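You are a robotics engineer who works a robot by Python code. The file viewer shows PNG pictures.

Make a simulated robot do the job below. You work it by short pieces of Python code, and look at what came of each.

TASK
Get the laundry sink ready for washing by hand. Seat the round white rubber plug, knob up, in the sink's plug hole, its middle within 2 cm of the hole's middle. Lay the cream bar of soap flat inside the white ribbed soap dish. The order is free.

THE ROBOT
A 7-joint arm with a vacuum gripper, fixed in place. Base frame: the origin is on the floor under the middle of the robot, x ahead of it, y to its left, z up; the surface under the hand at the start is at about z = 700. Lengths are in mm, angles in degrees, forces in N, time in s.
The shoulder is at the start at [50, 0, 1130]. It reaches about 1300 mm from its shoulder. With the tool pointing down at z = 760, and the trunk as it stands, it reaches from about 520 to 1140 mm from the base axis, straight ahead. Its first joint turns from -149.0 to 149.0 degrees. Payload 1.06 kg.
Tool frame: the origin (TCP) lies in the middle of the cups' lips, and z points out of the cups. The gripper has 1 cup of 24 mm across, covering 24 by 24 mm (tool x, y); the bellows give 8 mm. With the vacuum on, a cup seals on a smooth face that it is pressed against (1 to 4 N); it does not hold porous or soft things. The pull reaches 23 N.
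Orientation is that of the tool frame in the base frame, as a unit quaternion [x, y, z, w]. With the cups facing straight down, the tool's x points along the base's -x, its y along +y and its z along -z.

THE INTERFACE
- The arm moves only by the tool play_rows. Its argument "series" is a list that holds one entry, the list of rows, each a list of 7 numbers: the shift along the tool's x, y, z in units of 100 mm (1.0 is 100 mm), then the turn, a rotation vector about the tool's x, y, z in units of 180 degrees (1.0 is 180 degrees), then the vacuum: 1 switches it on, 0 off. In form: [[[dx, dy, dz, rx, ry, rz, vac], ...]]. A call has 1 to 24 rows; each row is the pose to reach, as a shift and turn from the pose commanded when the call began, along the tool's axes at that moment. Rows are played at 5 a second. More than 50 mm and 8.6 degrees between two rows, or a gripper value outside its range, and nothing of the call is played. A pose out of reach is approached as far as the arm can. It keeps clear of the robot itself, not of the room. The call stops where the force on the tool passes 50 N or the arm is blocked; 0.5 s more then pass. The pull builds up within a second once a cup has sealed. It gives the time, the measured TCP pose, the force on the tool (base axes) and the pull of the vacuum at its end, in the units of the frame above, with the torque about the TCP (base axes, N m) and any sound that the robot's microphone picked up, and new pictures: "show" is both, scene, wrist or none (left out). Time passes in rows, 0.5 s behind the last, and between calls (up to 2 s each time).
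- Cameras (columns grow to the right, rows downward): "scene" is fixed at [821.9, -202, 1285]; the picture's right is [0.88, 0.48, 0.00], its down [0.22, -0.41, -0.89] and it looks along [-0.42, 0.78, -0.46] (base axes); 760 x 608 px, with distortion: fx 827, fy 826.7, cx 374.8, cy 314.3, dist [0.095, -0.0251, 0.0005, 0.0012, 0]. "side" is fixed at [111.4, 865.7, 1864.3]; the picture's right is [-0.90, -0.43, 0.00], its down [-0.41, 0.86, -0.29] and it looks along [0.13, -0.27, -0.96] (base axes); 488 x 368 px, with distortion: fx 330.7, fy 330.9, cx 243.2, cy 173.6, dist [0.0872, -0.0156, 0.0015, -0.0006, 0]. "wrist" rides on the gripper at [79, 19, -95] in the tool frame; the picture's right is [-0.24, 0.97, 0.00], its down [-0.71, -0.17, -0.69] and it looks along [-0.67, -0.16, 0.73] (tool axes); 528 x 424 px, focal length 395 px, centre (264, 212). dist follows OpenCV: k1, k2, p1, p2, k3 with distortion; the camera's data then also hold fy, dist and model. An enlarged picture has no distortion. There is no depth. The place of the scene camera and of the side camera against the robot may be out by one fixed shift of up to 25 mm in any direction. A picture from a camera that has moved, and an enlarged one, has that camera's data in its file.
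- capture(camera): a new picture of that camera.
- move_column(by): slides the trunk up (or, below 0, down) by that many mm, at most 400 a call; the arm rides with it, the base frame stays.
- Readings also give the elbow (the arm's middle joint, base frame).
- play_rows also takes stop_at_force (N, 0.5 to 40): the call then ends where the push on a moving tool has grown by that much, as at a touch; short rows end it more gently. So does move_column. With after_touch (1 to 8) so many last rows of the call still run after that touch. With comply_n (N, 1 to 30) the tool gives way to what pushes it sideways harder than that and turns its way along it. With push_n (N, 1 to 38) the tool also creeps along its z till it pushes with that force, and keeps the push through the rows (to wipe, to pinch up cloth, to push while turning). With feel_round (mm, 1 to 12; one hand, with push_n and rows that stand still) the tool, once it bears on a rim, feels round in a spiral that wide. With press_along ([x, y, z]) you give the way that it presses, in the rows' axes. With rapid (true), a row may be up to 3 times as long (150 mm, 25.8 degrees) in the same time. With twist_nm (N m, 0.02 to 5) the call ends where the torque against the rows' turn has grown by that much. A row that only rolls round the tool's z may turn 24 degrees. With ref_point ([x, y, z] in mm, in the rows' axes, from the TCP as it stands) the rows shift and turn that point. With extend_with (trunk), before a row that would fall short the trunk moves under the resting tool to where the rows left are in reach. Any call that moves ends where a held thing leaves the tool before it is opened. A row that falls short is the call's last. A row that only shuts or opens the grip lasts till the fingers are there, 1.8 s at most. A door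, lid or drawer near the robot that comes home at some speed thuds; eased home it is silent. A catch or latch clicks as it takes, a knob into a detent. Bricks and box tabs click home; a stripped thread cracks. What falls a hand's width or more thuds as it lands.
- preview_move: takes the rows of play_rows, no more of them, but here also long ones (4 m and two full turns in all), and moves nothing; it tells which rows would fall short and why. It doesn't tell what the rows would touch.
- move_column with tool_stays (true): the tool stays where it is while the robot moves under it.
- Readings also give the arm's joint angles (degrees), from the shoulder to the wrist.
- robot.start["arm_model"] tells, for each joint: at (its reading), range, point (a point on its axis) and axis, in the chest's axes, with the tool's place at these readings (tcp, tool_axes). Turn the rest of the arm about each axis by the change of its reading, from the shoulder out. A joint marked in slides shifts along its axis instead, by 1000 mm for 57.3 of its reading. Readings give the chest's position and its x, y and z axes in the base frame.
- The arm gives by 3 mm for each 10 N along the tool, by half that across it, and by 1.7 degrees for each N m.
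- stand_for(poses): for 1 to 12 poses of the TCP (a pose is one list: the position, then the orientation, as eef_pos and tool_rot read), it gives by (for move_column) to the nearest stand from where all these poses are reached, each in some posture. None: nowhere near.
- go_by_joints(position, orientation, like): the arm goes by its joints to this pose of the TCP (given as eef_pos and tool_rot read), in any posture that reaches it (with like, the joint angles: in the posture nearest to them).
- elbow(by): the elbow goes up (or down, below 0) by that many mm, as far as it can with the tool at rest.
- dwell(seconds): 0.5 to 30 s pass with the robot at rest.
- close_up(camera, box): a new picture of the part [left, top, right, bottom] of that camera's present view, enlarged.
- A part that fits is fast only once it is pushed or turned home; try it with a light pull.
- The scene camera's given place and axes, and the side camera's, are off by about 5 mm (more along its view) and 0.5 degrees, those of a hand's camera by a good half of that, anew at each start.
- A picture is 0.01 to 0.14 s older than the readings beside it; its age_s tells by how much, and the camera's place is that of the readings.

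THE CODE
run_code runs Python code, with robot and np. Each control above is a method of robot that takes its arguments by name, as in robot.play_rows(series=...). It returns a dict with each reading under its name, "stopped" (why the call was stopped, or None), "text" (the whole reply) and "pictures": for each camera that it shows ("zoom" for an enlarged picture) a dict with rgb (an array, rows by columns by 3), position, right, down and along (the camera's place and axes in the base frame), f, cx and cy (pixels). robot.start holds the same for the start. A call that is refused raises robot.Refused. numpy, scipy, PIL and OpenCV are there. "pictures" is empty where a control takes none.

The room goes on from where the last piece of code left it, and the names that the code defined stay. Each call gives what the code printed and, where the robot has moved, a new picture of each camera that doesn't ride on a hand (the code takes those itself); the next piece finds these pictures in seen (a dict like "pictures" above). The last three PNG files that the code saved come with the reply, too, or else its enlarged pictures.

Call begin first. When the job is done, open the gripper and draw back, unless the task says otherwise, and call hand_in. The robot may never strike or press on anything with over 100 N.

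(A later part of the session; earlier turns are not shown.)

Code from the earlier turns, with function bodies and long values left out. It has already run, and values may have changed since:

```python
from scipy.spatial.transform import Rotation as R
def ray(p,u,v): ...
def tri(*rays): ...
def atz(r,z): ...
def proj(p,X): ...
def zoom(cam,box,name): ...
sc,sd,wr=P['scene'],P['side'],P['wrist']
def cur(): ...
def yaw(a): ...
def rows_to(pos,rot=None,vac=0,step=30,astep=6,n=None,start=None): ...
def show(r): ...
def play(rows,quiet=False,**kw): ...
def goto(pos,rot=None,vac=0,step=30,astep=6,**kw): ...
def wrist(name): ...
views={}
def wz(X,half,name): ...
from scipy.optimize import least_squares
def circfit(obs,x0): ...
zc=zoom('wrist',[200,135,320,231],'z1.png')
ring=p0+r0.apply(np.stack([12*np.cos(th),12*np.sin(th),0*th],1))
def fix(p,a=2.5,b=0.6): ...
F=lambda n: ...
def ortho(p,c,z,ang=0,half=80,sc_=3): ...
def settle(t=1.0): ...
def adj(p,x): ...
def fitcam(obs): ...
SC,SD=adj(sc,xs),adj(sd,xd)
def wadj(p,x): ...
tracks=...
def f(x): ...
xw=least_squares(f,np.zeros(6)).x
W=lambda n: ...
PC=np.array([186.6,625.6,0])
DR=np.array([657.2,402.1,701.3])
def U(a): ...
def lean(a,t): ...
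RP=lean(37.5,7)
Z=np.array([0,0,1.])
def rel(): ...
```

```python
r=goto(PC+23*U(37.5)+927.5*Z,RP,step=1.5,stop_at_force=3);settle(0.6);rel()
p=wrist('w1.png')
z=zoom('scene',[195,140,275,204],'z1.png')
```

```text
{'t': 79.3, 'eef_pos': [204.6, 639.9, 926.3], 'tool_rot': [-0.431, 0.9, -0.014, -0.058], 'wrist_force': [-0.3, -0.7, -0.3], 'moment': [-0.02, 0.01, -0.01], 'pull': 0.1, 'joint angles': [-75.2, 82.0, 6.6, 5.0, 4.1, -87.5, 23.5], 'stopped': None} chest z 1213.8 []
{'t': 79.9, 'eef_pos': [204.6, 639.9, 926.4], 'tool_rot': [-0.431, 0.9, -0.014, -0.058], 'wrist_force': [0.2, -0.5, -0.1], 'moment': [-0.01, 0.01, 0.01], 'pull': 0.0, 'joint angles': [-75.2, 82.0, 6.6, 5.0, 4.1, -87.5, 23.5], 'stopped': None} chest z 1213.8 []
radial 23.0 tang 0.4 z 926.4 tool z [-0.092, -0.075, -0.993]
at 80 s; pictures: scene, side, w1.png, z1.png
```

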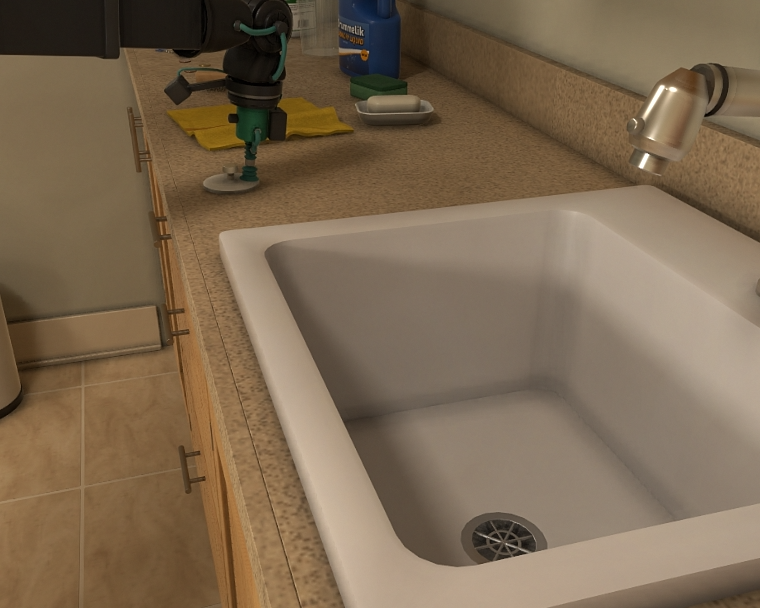

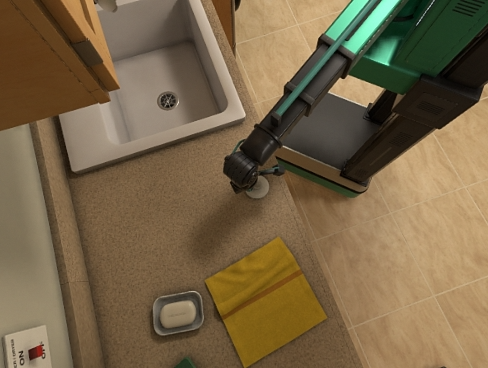

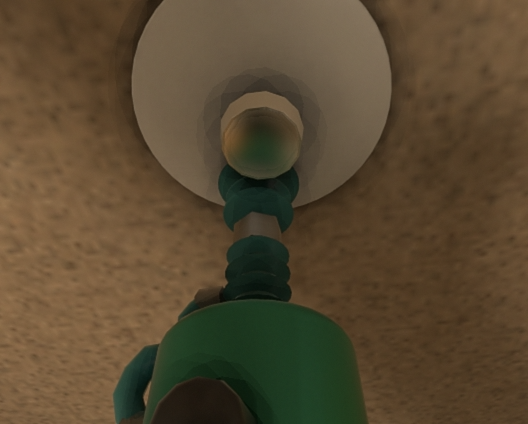

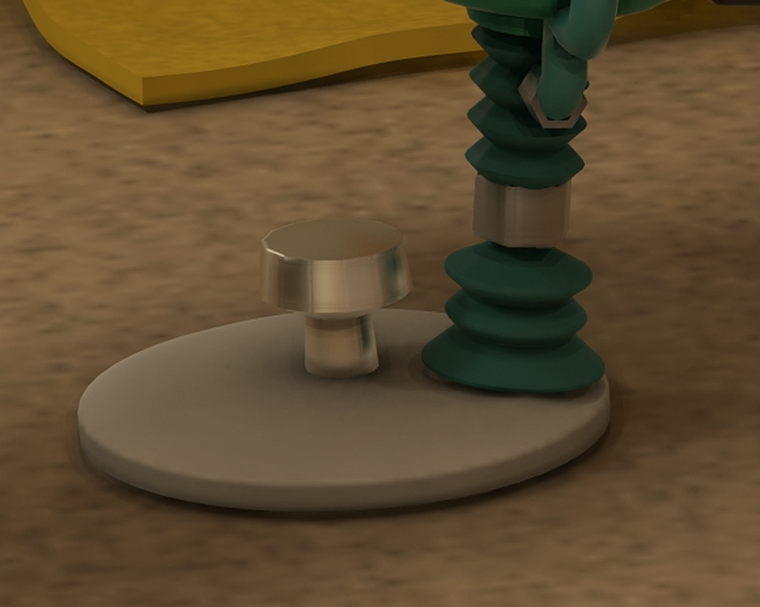

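```python
r=play(rows_to(PC+21.5*U(37.5)+917*Z,RP,vac=1,step=1),stop_at_force=3);settle(1.2);rel()
p=wrist('w1.png')
z=zoom('scene',[195,140,275,204],'z1.png')
```

```text
{'t': 81.3, 'eef_pos': [205.4, 639.1, 925.6], 'tool_rot': [-0.431, 0.9, -0.014, -0.058], 'wrist_force': [-1.4, -0.3, 0.5], 'moment': [0.01, -0.03, 0.02], 'pull': 23.2, 'joint angles': [-75.2, 81.8, 6.6, 5.0, 4.1, -87.3, 23.5], 'stopped': "stopped in row 5: the force on the tool changed by as much as was asked; the commanded pose now lies on the row's line, as far along as the tool got"} chest z 1213.8 []
{'t': 82.5, 'eef_pos': [205.4, 639.1, 925.7], 'tool_rot': [-0.431, 0.9, -0.014, -0.058], 'wrist_force': [0.1, 0.6, 0.7], 'moment': [-0.02, 0.02, -0.03], 'pull': 22.1, 'joint angles': [-75.2, 81.9, 6.6, 5.0, 4.1, -87.3, 23.5], 'stopped': None} chest z 1213.9 []
radial 23.1 tang -0.7 z 925.7 tool z [-0.092, -0.075, -0.993]
at 83 s; pictures: scene, side, w1.png, z1.png
```

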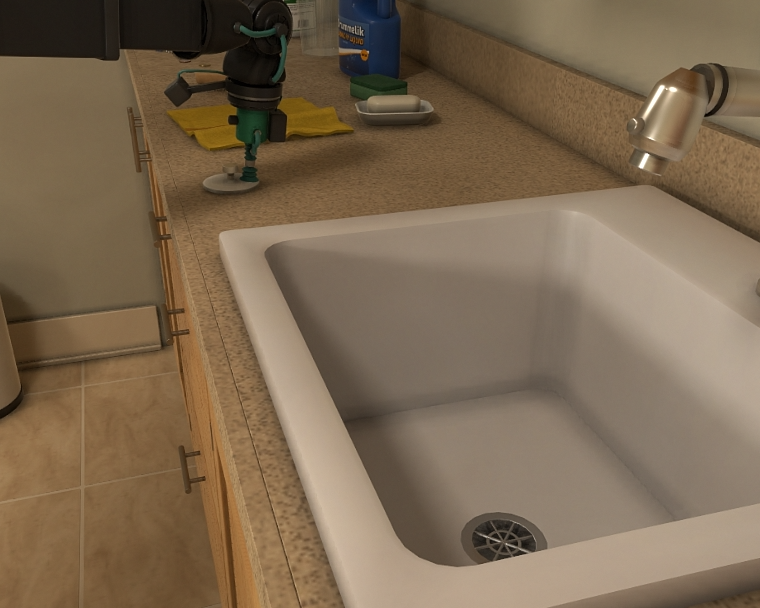

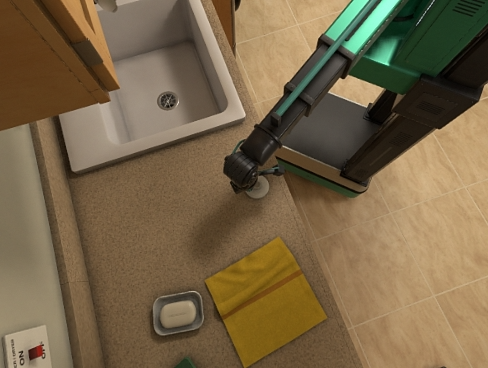

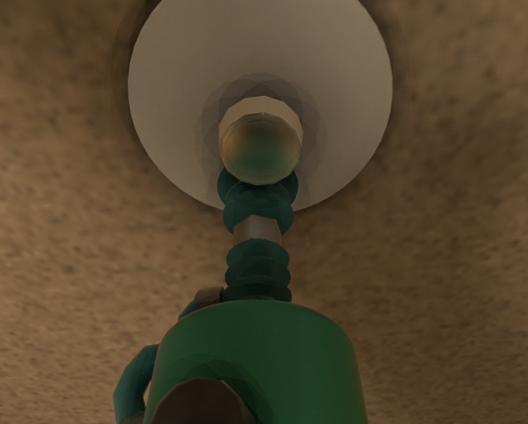

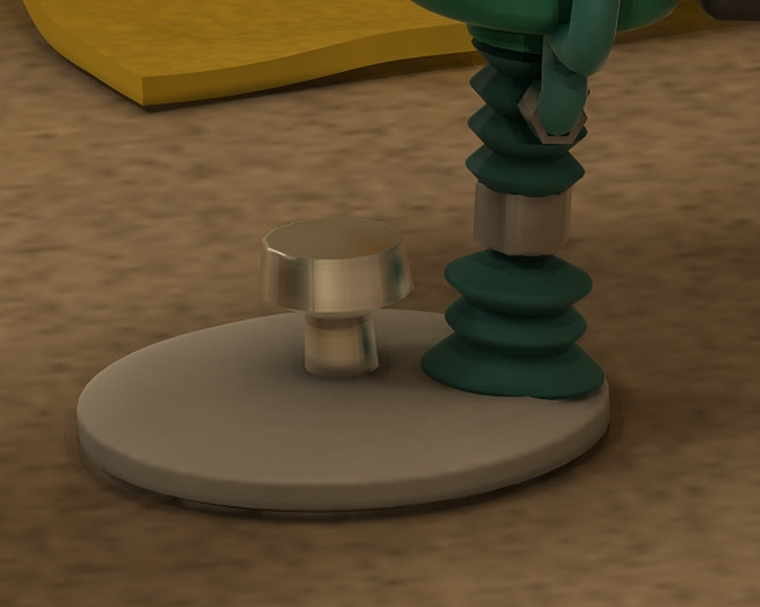

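```python
pg,rg=cur()
r=goto(pg+25*Z,RP,vac=1,step=4);settle(0.8);rel()
p=wrist('w1.png')
z=zoom('scene',[195,125,275,189],'z1.png')
```

```text
{'t': 84.2, 'eef_pos': [204.7, 638.7, 949.8], 'tool_rot': [-0.43, 0.901, -0.011, -0.061], 'wrist_force': [-0.1, 1.0, -0.1], 'moment': [0.02, 0.01, 0.03], 'pull': 22.6, 'joint angles': [-75.0, 83.9, 6.5, 4.9, 4.5, -89.3, 23.8], 'stopped': None} chest z 1213.9 []
{'t': 85.0, 'eef_pos': [204.7, 638.8, 949.7], 'tool_rot': [-0.43, 0.901, -0.011, -0.061], 'wrist_force': [-0.8, 0.3, -0.3], 'moment': [0.02, 0.01, -0.03], 'pull': 22.6, 'joint angles': [-75.0, 83.9, 6.5, 4.9, 4.5, -89.3, 23.8], 'stopped': None} chest z 1213.9 []
radial 22.4 tang -0.5 z 949.7 tool z [-0.1, -0.072, -0.992]
at 85 s; pictures: scene, side, w1.png, z1.png
```

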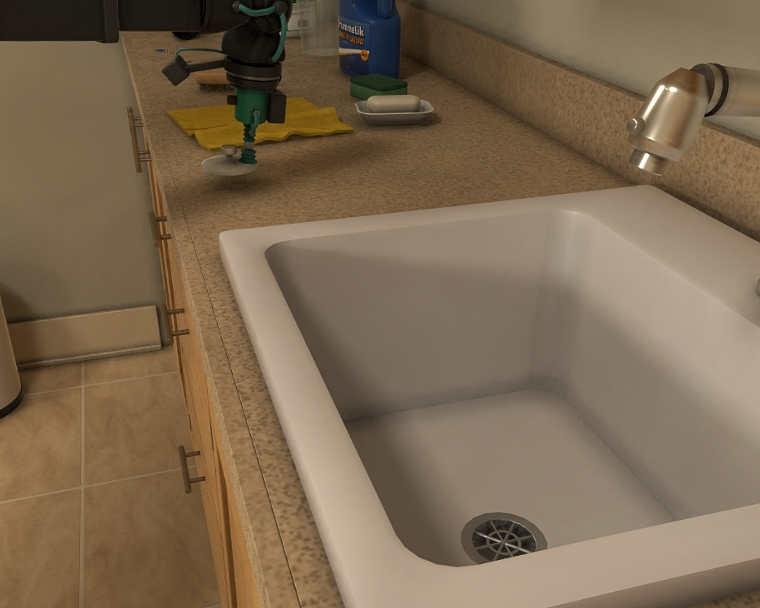

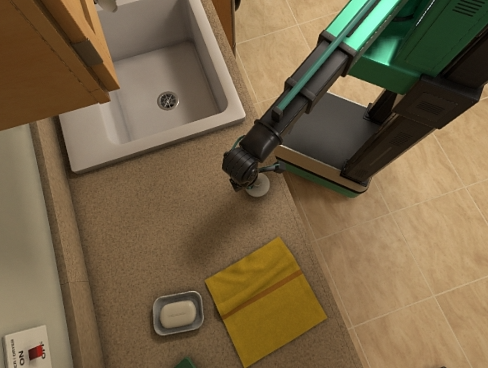

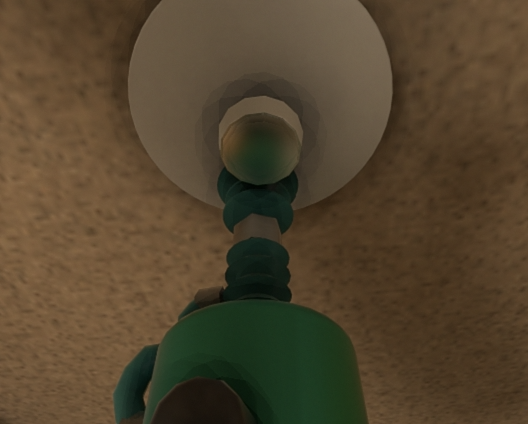

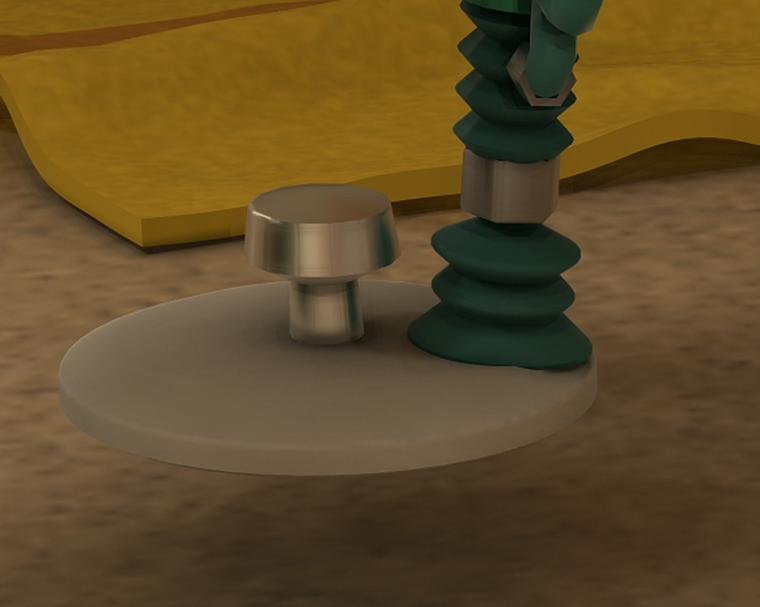

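```python
off=pg-PC;off[2]=0;TG=DR+off;print(TG)
r=goto([205,639,1025],RP,vac=1,step=12)
r=goto([585,385,1025],RP,vac=1,step=20)
r=goto([600,390,830],RP,vac=1,step=14)
r=goto([TG[0],TG[1],795],RP,vac=1,step=10)
settle(0.6)
r=goto([TG[0],TG[1],750],RP,vac=1,step=5,stop_at_force=4)
settle(0.6)
p=wrist('w1.png')
z=zoom('scene',[150,200,450,440],'z1.png')
z=zoom('side',[130,0,270,130],'z2.png')
```

```text
[676.  415.6 701.3]
{'t': 86.8, 'eef_pos': [206.6, 637.8, 1026.2], 'tool_rot': [-0.43, 0.901, -0.011, -0.061], 'wrist_force': [-0.4, -0.5, 0.5], 'moment': [-0.02, 0.01, -0.01], 'pull': 22.6, 'joint angles': [-74.9, 90.4, 6.4, 4.8, 4.5, -95.8, 24.2], 'stopped': None} chest z 1213.8 []
{'t': 91.8, 'eef_pos': [583.4, 384.7, 1025.0], 'tool_rot': [-0.429, 0.901, -0.015, -0.057], 'wrist_force': [-0.4, 0.2, 0.1], 'moment': [0.01, 0.01, 0.0], 'pull': 23.4, 'joint angles': [-35.9, 90.4, 6.4, 5.1, -0.4, -97.1, -15.0], 'stopped': None} chest z 1213.9 []
{'t': 94.9, 'eef_pos': [598.6, 391.6, 828.3], 'tool_rot': [-0.43, 0.901, -0.01, -0.061], 'wrist_force': [0.4, -0.4, -0.6], 'moment': [-0.01, 0.05, 0.0], 'pull': 22.8, 'joint angles': [-35.4, 74.6, 7.6, 6.3, 0.1, -81.7, -15.5], 'stopped': None} chest z 1213.9 []
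{'t': 97.1, 'eef_pos': [676.6, 413.8, 796.5], 'tool_rot': [-0.43, 0.901, -0.014, -0.061], 'wrist_force': [0.1, 0.3, 0.3], 'moment': [-0.03, -0.01, 0.03], 'pull': 23.1, 'joint angles': [-33.7, 73.8, 10.0, 8.7, -0.6, -81.0, -17.1], 'stopped': None} chest z 1213.9 []
{'t': 97.7, 'eef_pos': [676.5, 413.8, 796.5], 'tool_rot': [-0.43, 0.901, -0.014, -0.061], 'wrist_force': [-0.1, 0.1, -0.7], 'moment': [-0.01, -0.03, -0.05], 'pull': 22.5, 'joint angles': [-33.7, 73.9, 10.0, 8.7, -0.6, -81.0, -17.1], 'stopped': None} chest z 1213.8 []
{'t': 100.2, 'eef_pos': [676.5, 416.2, 748.4], 'tool_rot': [-0.43, 0.901, -0.014, -0.061], 'wrist_force': [-0.2, 0.2, -0.4], 'moment': [0.01, -0.01, -0.01], 'pull': 23.1, 'joint angles': [-33.8, 70.7, 10.4, 9.2, -0.6, -77.9, -17.0], 'stopped': None} chest z 1213.9 []
{'t': 100.8, 'eef_pos': [676.5, 416.2, 748.4], 'tool_rot': [-0.43, 0.901, -0.014, -0.061], 'wrist_force': [-1.0, 0.6, -0.6], 'moment': [0.07, 0.0, 0.03], 'pull': 23.2, 'joint angles': [-33.8, 70.7, 10.4, 9.2, -0.6, -77.9, -17.0], 'stopped': None} chest z 1213.8 []
at 101 s; pictures: scene, side, w1.png, z1.png, z2.png
```

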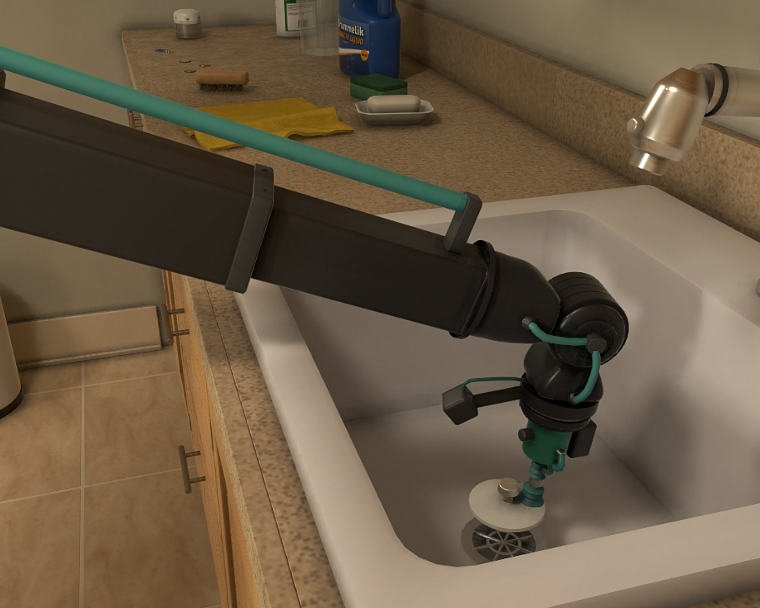

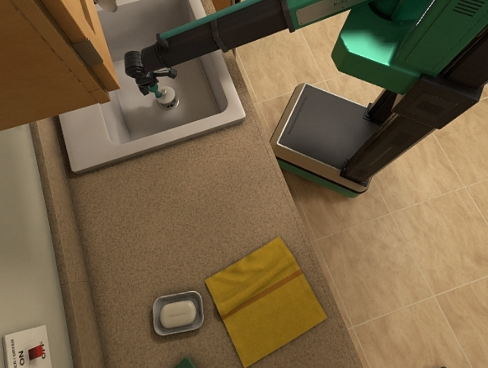

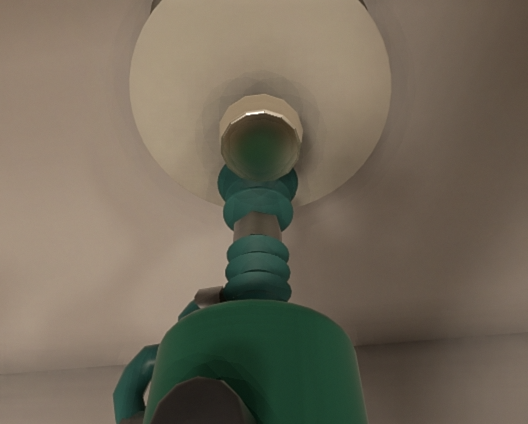

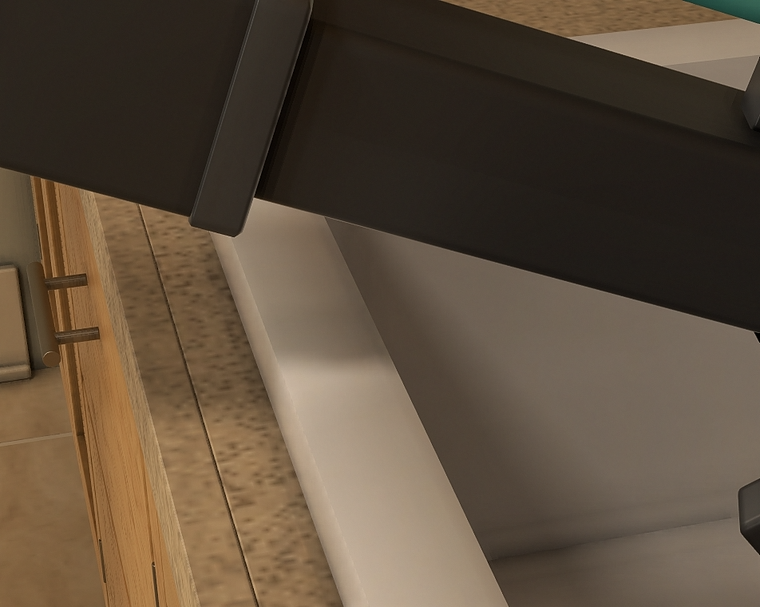

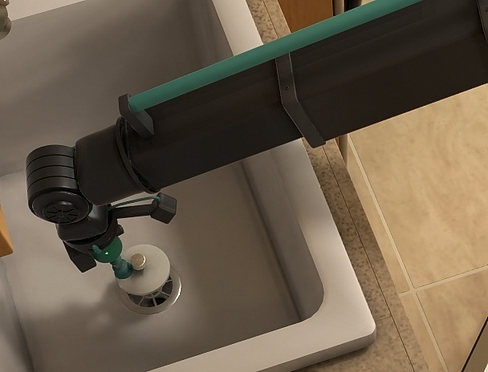

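```python
a=33.8;n=U(a+90);sh=np.array([50,0,1213.8])
def onplane(r_,w):
    o,d=r_;t=(w-(o-sh)@n)/(d@n);X=o+t*d;return np.array([(X-sh)@U(a),X[2]])
for w in (-25,-32):
    print('w',w)
    print(' tube bottom',[onplane(ray(SC,150+u/2.533,200+v/2.533),w) for u,v in [(256,198),(500,265),(755,330)]])
    print(' collar bottom',[onplane(ray(SC,150+u/2.533,200+v/2.533),w-8) for u,v in [(190,222),(238,236)]])
for zr in (930,936,942):
    A,B=[atz(ray(SC,150+u/2.533,200+v/2.533),zr) for u,v in [(326,218),(508,604)]]
    A2,B2=[atz(ray(SC,150+u/2.533,200+v/2.533),zr) for u,v in [(225,235),(360,604)]]
    for w in(-30,30):
        t=(w-(A-sh)@n)/((B-A)@n);t2=(w-(A2-sh)@n)/((B2-A2)@n);print(zr,w,'inner %.0f outer %.0f'%((A+t*(B-A)-sh)@U(a),(A2+t2*(B2-A2)-sh)@U(a)))
```

```text
w -25
 tube bottom [array([ 503.8, 1003.7]), array([577.3, 977.9]), array([659.1, 951.1])]
 collar bottom [array([ 484.4, 1000.3]), array([498.2, 995.1])]
w -32
 tube bottom [array([ 504.2, 1007. ]), array([576.8, 981.6]), array([657.6, 955.1])]
 collar bottom [array([ 485. , 1003.7]), array([498.6, 998.6])]
930 -30 inner 550 outer 511
930 30 inner 538 outer 499
936 -30 inner 548 outer 509
936 30 inner 536 outer 497
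942 -30 inner 546 outer 508
942 30 inner 534 outer 496
at 101 s; pictures: none, as the robot has not moved
```

```python
r=goto([TG[0],TG[1],719],RP,vac=1,step=3,stop_at_force=3)
settle(0.6)
p=wrist('w1.png')
z=zoom('scene',[440,486,570,590],'z1.png')
z=zoom('side',[143,80,193,118],'z2.png')
```

```text
{'t': 103.1, 'eef_pos': [676.4, 415.8, 720.5], 'tool_rot': [-0.429, 0.902, -0.01, -0.058], 'wrist_force': [-1.0, 0.0, -0.4], 'moment': [0.0, -0.03, 0.02], 'pull': 22.5, 'joint angles': [-33.6, 68.8, 10.7, 9.4, -0.2, -75.4, -17.3], 'stopped': None} chest z 1213.8 []
{'t': 103.7, 'eef_pos': [676.2, 415.6, 720.6], 'tool_rot': [-0.429, 0.902, -0.01, -0.058], 'wrist_force': [-0.6, 0.8, -1.2], 'moment': [0.01, -0.02, 0.01], 'pull': 22.9, 'joint angles': [-33.6, 68.8, 10.7, 9.4, -0.2, -75.4, -17.3], 'stopped': None} chest z 1213.9 []
at 104 s; pictures: scene, side, w1.png, z1.png, z2.png
```

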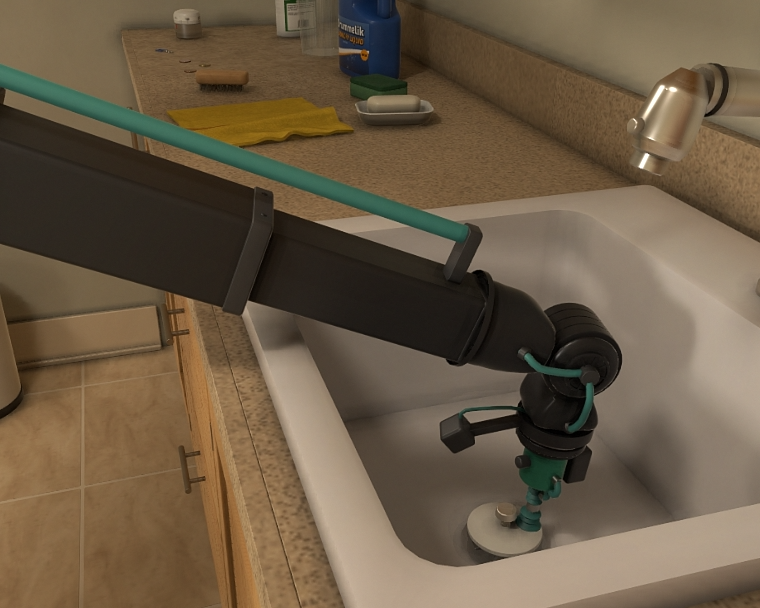

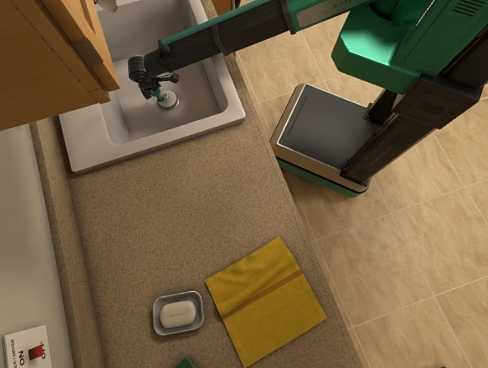

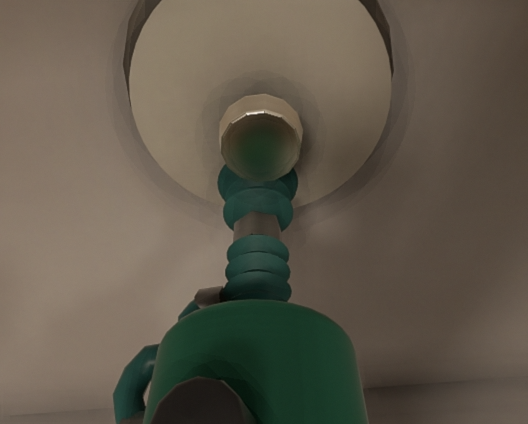

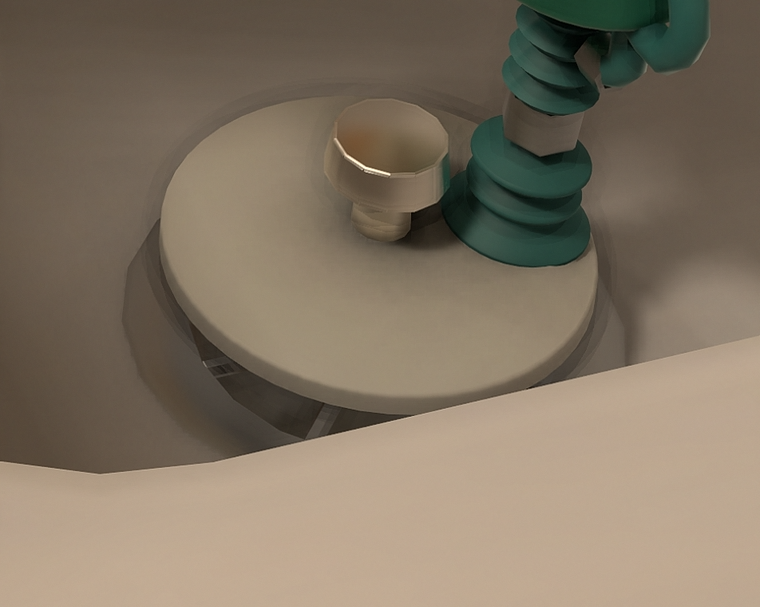

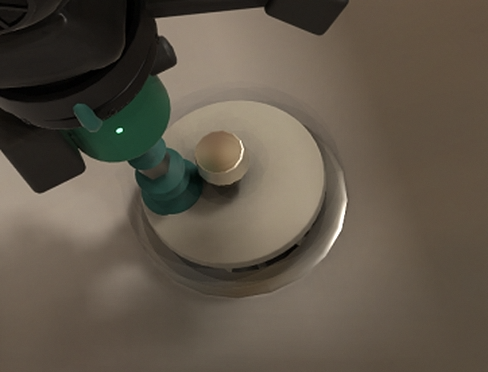

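```python
r=play(rows_to([TG[0],TG[1],702],RP,vac=1,step=1.2),stop_at_force=3)
settle(1.0)
p=wrist('w1.png')
z=zoom('scene',[440,486,570,590],'z1.png')
z=zoom('side',[143,80,193,118],'z2.png')
```

```text
{'t': 107.0, 'eef_pos': [676.9, 415.4, 707.5], 'tool_rot': [-0.429, 0.901, -0.015, -0.056], 'wrist_force': [0.0, -0.1, 0.5], 'moment': [0.0, -0.03, 0.04], 'pull': 23.4, 'joint angles': [-33.7, 67.9, 10.8, 9.5, -0.7, -74.6, -17.0], 'stopped': "stopped in row 14: the force on the tool changed by as much as was asked; the commanded pose now lies on the row's line, as far along as the tool got"} chest z 1213.8 []
{'t': 108.0, 'eef_pos': [676.9, 415.5, 707.5], 'tool_rot': [-0.429, 0.901, -0.015, -0.056], 'wrist_force': [-0.3, 0.5, -1.5], 'moment': [-0.02, 0.01, 0.0], 'pull': 22.9, 'joint angles': [-33.7, 67.9, 10.8, 9.5, -0.7, -74.6, -17.0], 'stopped': None} chest z 1213.9 []
at 108 s; pictures: scene, side, w1.png, z1.png, z2.png
```

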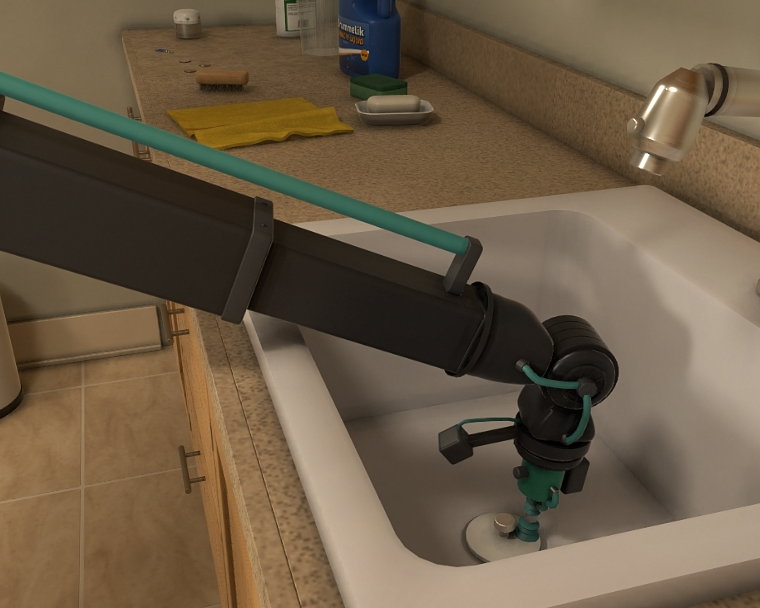

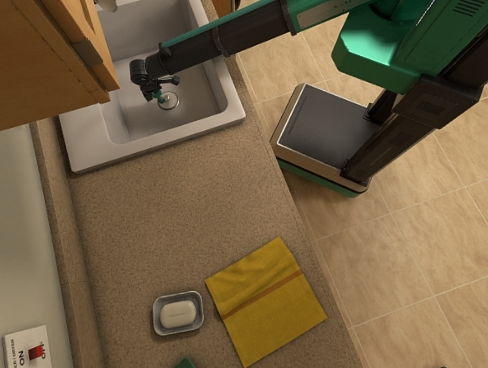

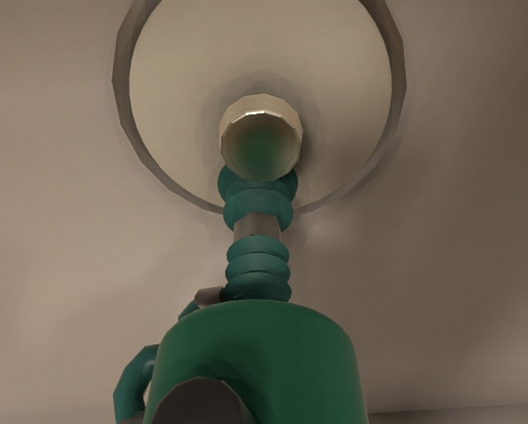

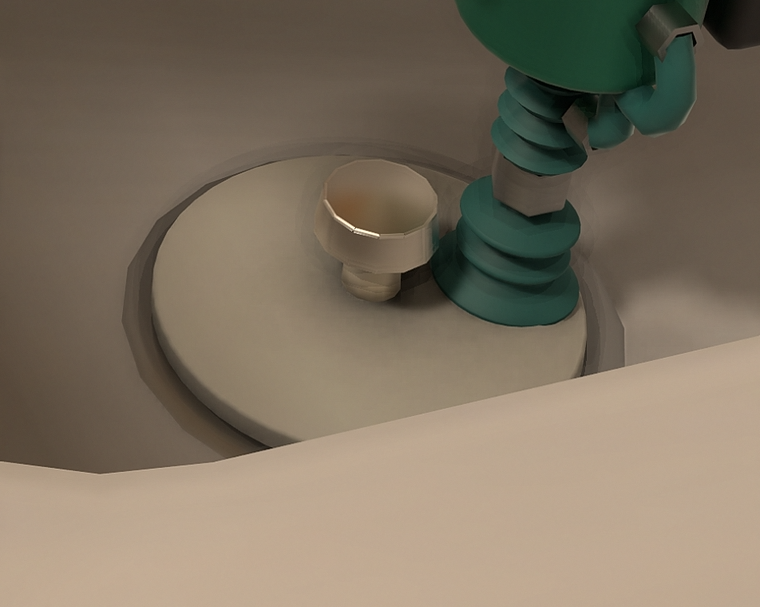

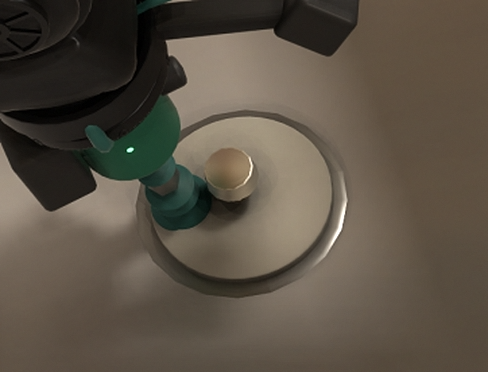

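```python
r=play([[0,0,0,0,0,0,0]]*5)
p0,_=cur()
r=goto(p0+5*Z+4*U(37.5),RP,vac=0,step=1.5)
r=goto(p0+40*Z+12*U(37.5),RP,vac=0,step=4)
settle(0.6)
p=wrist('w1.png')
z=zoom('scene',[440,486,570,590],'z1.png')
z=zoom('side',[143,80,193,118],'z2.png')
```

```text
{'t': 109.5, 'eef_pos': [677.2, 415.8, 707.5], 'tool_rot': [-0.429, 0.901, -0.015, -0.056], 'wrist_force': [0.2, -0.1, -0.3], 'moment': [0.0, -0.03, 0.02], 'pull': 0.1, 'joint angles': [-33.7, 68.0, 10.8, 9.6, -0.7, -74.7, -17.0], 'stopped': None} chest z 1213.8 []
{'t': 110.7, 'eef_pos': [679.2, 417.1, 712.8], 'tool_rot': [-0.43, 0.901, -0.01, -0.062], 'wrist_force': [-0.3, 0.0, 0.2], 'moment': [0.01, 0.02, 0.01], 'pull': 0.0, 'joint angles': [-33.6, 68.4, 10.9, 9.6, -0.2, -75.6, -17.3], 'stopped': None} chest z 1213.9 []
{'t': 113.0, 'eef_pos': [685.9, 424.7, 747.8], 'tool_rot': [-0.429, 0.901, -0.014, -0.061], 'wrist_force': [-0.1, 0.6, -0.1], 'moment': [0.0, -0.01, 0.0], 'pull': 0.0, 'joint angles': [-33.9, 70.8, 10.8, 9.6, -0.7, -78.0, -16.9], 'stopped': None} chest z 1213.8 []
{'t': 113.6, 'eef_pos': [686.0, 424.6, 747.7], 'tool_rot': [-0.429, 0.901, -0.014, -0.061], 'wrist_force': [-0.1, 0.1, -0.1], 'moment': [-0.01, 0.01, -0.01], 'pull': 0.1, 'joint angles': [-33.9, 70.8, 10.8, 9.6, -0.7, -78.0, -16.9], 'stopped': None} chest z 1213.8 []
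at 114 s; pictures: scene, side, w1.png, z1.png, z2.png
```

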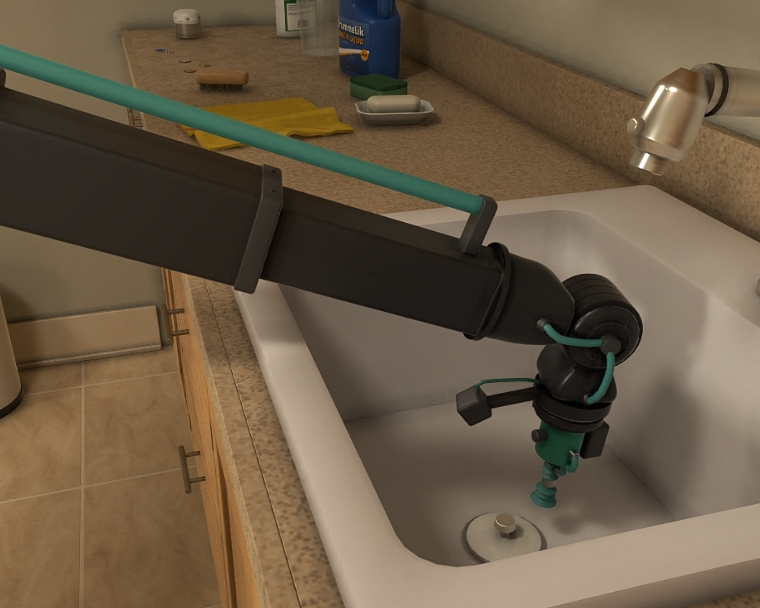

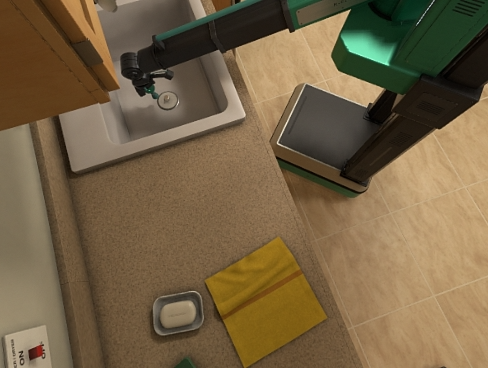

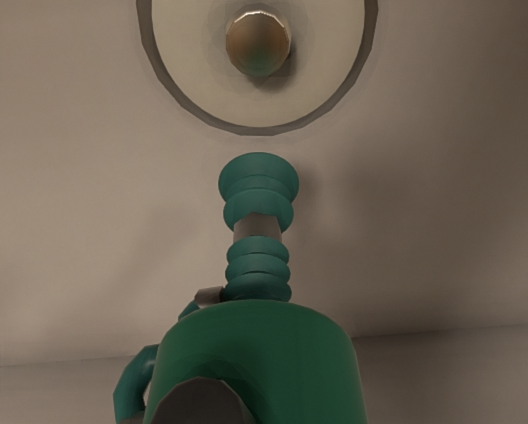

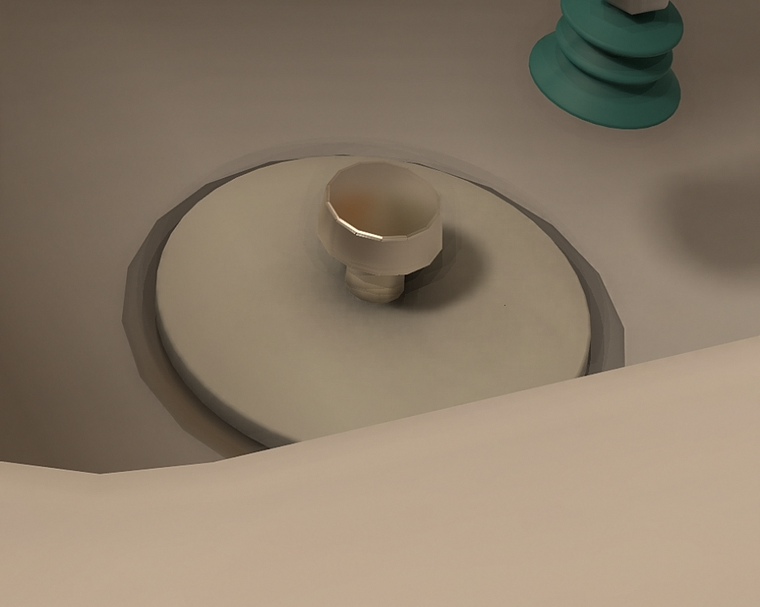

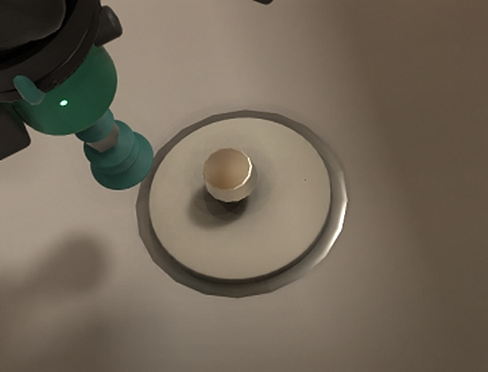

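```python
r=goto([675,415,795],RP,step=10)
r=goto([610,385,835],yaw(48),step=12)
settle(0.6)
z=wz(DR,110,'f0.png')
r=goto([570,375,1040],yaw(48),step=20)
r=goto([510,400,1110],yaw(48),step=20)
settle(2)
z=zoom('side',[140,280,220,340],'z2.png')
z=zoom('side',[143,80,193,118],'z1.png')
```

```text
{'t': 115.0, 'eef_pos': [675.3, 414.2, 795.2], 'tool_rot': [-0.429, 0.901, -0.014, -0.06], 'wrist_force': [-0.3, -0.3, -0.1], 'moment': [0.04, 0.01, 0.0], 'pull': 0.1, 'joint angles': [-33.7, 73.7, 10.0, 8.8, -0.7, -80.9, -17.1], 'stopped': None} chest z 1213.8 []
{'t': 116.8, 'eef_pos': [611.5, 385.6, 834.8], 'tool_rot': [-0.409, 0.913, 0.0, 0.001], 'wrist_force': [-0.6, 0.9, -0.1], 'moment': [0.02, 0.01, 0.01], 'pull': 0.1, 'joint angles': [-34.5, 74.8, 7.0, 5.9, -0.1, -74.7, -13.6], 'stopped': None} chest z 1213.8 []
{'t': 117.4, 'eef_pos': [611.8, 385.5, 834.6], 'tool_rot': [-0.409, 0.913, 0.0, 0.0], 'wrist_force': [0.0, 0.5, 0.6], 'moment': [0.0, -0.01, 0.0], 'pull': 0.1, 'joint angles': [-34.5, 74.8, 7.0, 5.9, 0.0, -74.7, -13.7], 'stopped': None} chest z 1213.8 []
{'t': 120.1, 'eef_pos': [568.2, 374.9, 1040.0], 'tool_rot': [-0.409, 0.913, 0.0, 0.0], 'wrist_force': [-0.4, 0.1, 0.0], 'moment': [-0.02, 0.02, -0.01], 'pull': 0.1, 'joint angles': [-35.9, 91.8, 5.1, 4.0, -0.1, -91.8, -12.3], 'stopped': None} chest z 1213.8 []
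{'t': 121.4, 'eef_pos': [508.7, 399.8, 1111.5], 'tool_rot': [-0.404, 0.915, -0.001, 0.002], 'wrist_force': [0.3, -0.2, 0.5], 'moment': [0.0, -0.01, 0.0], 'pull': 0.0, 'joint angles': [-41.0, 98.6, 4.4, 3.3, -0.1, -98.6, -6.7], 'stopped': None} chest z 1213.8 []
{'t': 123.4, 'eef_pos': [508.9, 399.8, 1111.0], 'tool_rot': [-0.405, 0.915, -0.001, 0.0], 'wrist_force': [-0.1, 1.0, 0.7], 'moment': [0.01, 0.01, 0.0], 'pull': 0.1, 'joint angles': [-41.0, 98.6, 4.4, 3.3, -0.1, -98.6, -6.7], 'stopped': None} chest z 1213.8 []
at 123 s; pictures: scene, side, f0.png, z2.png, z1.png
```

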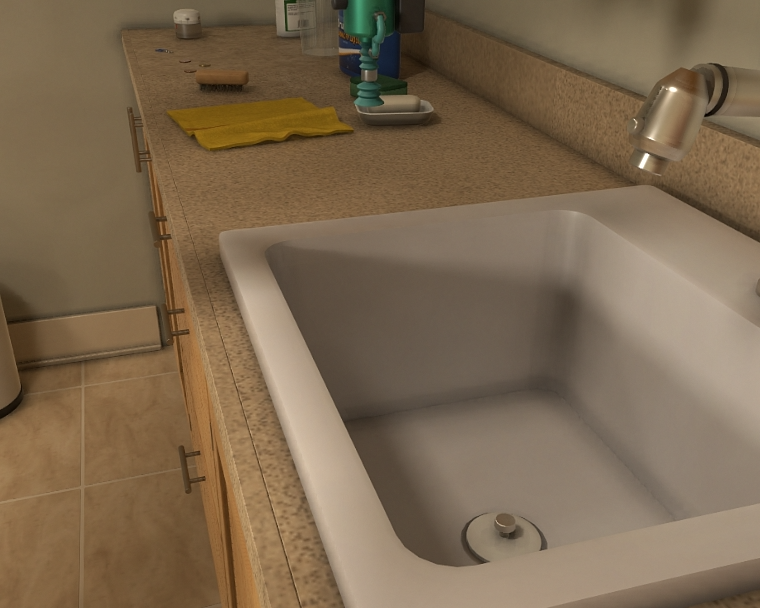

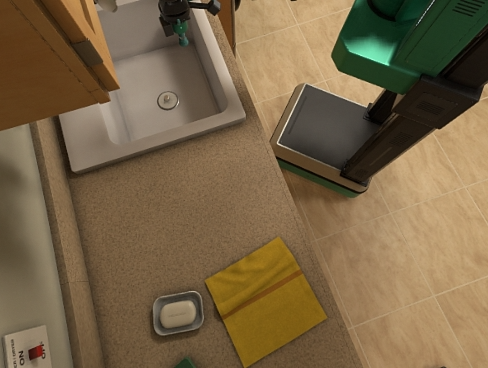

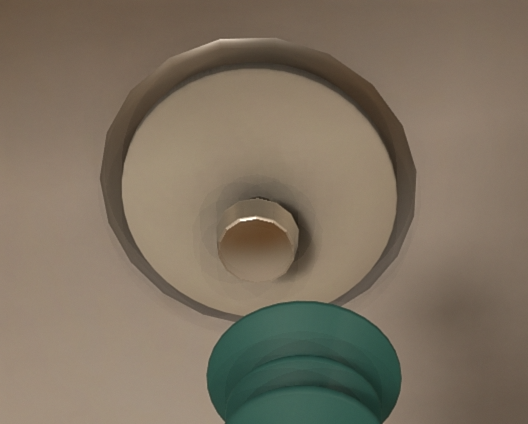

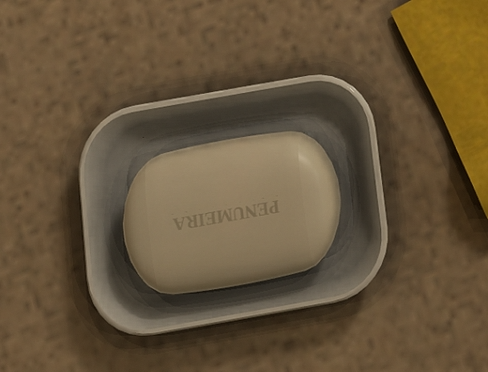

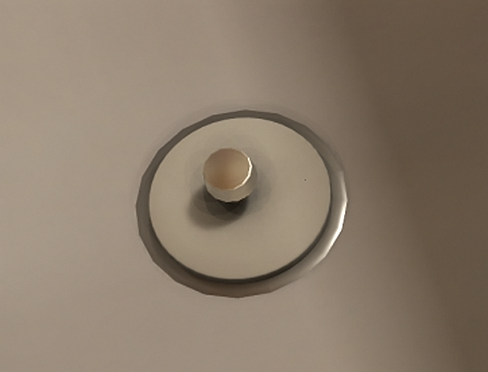

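Request:
hand_in()

```text
Handed in.
```

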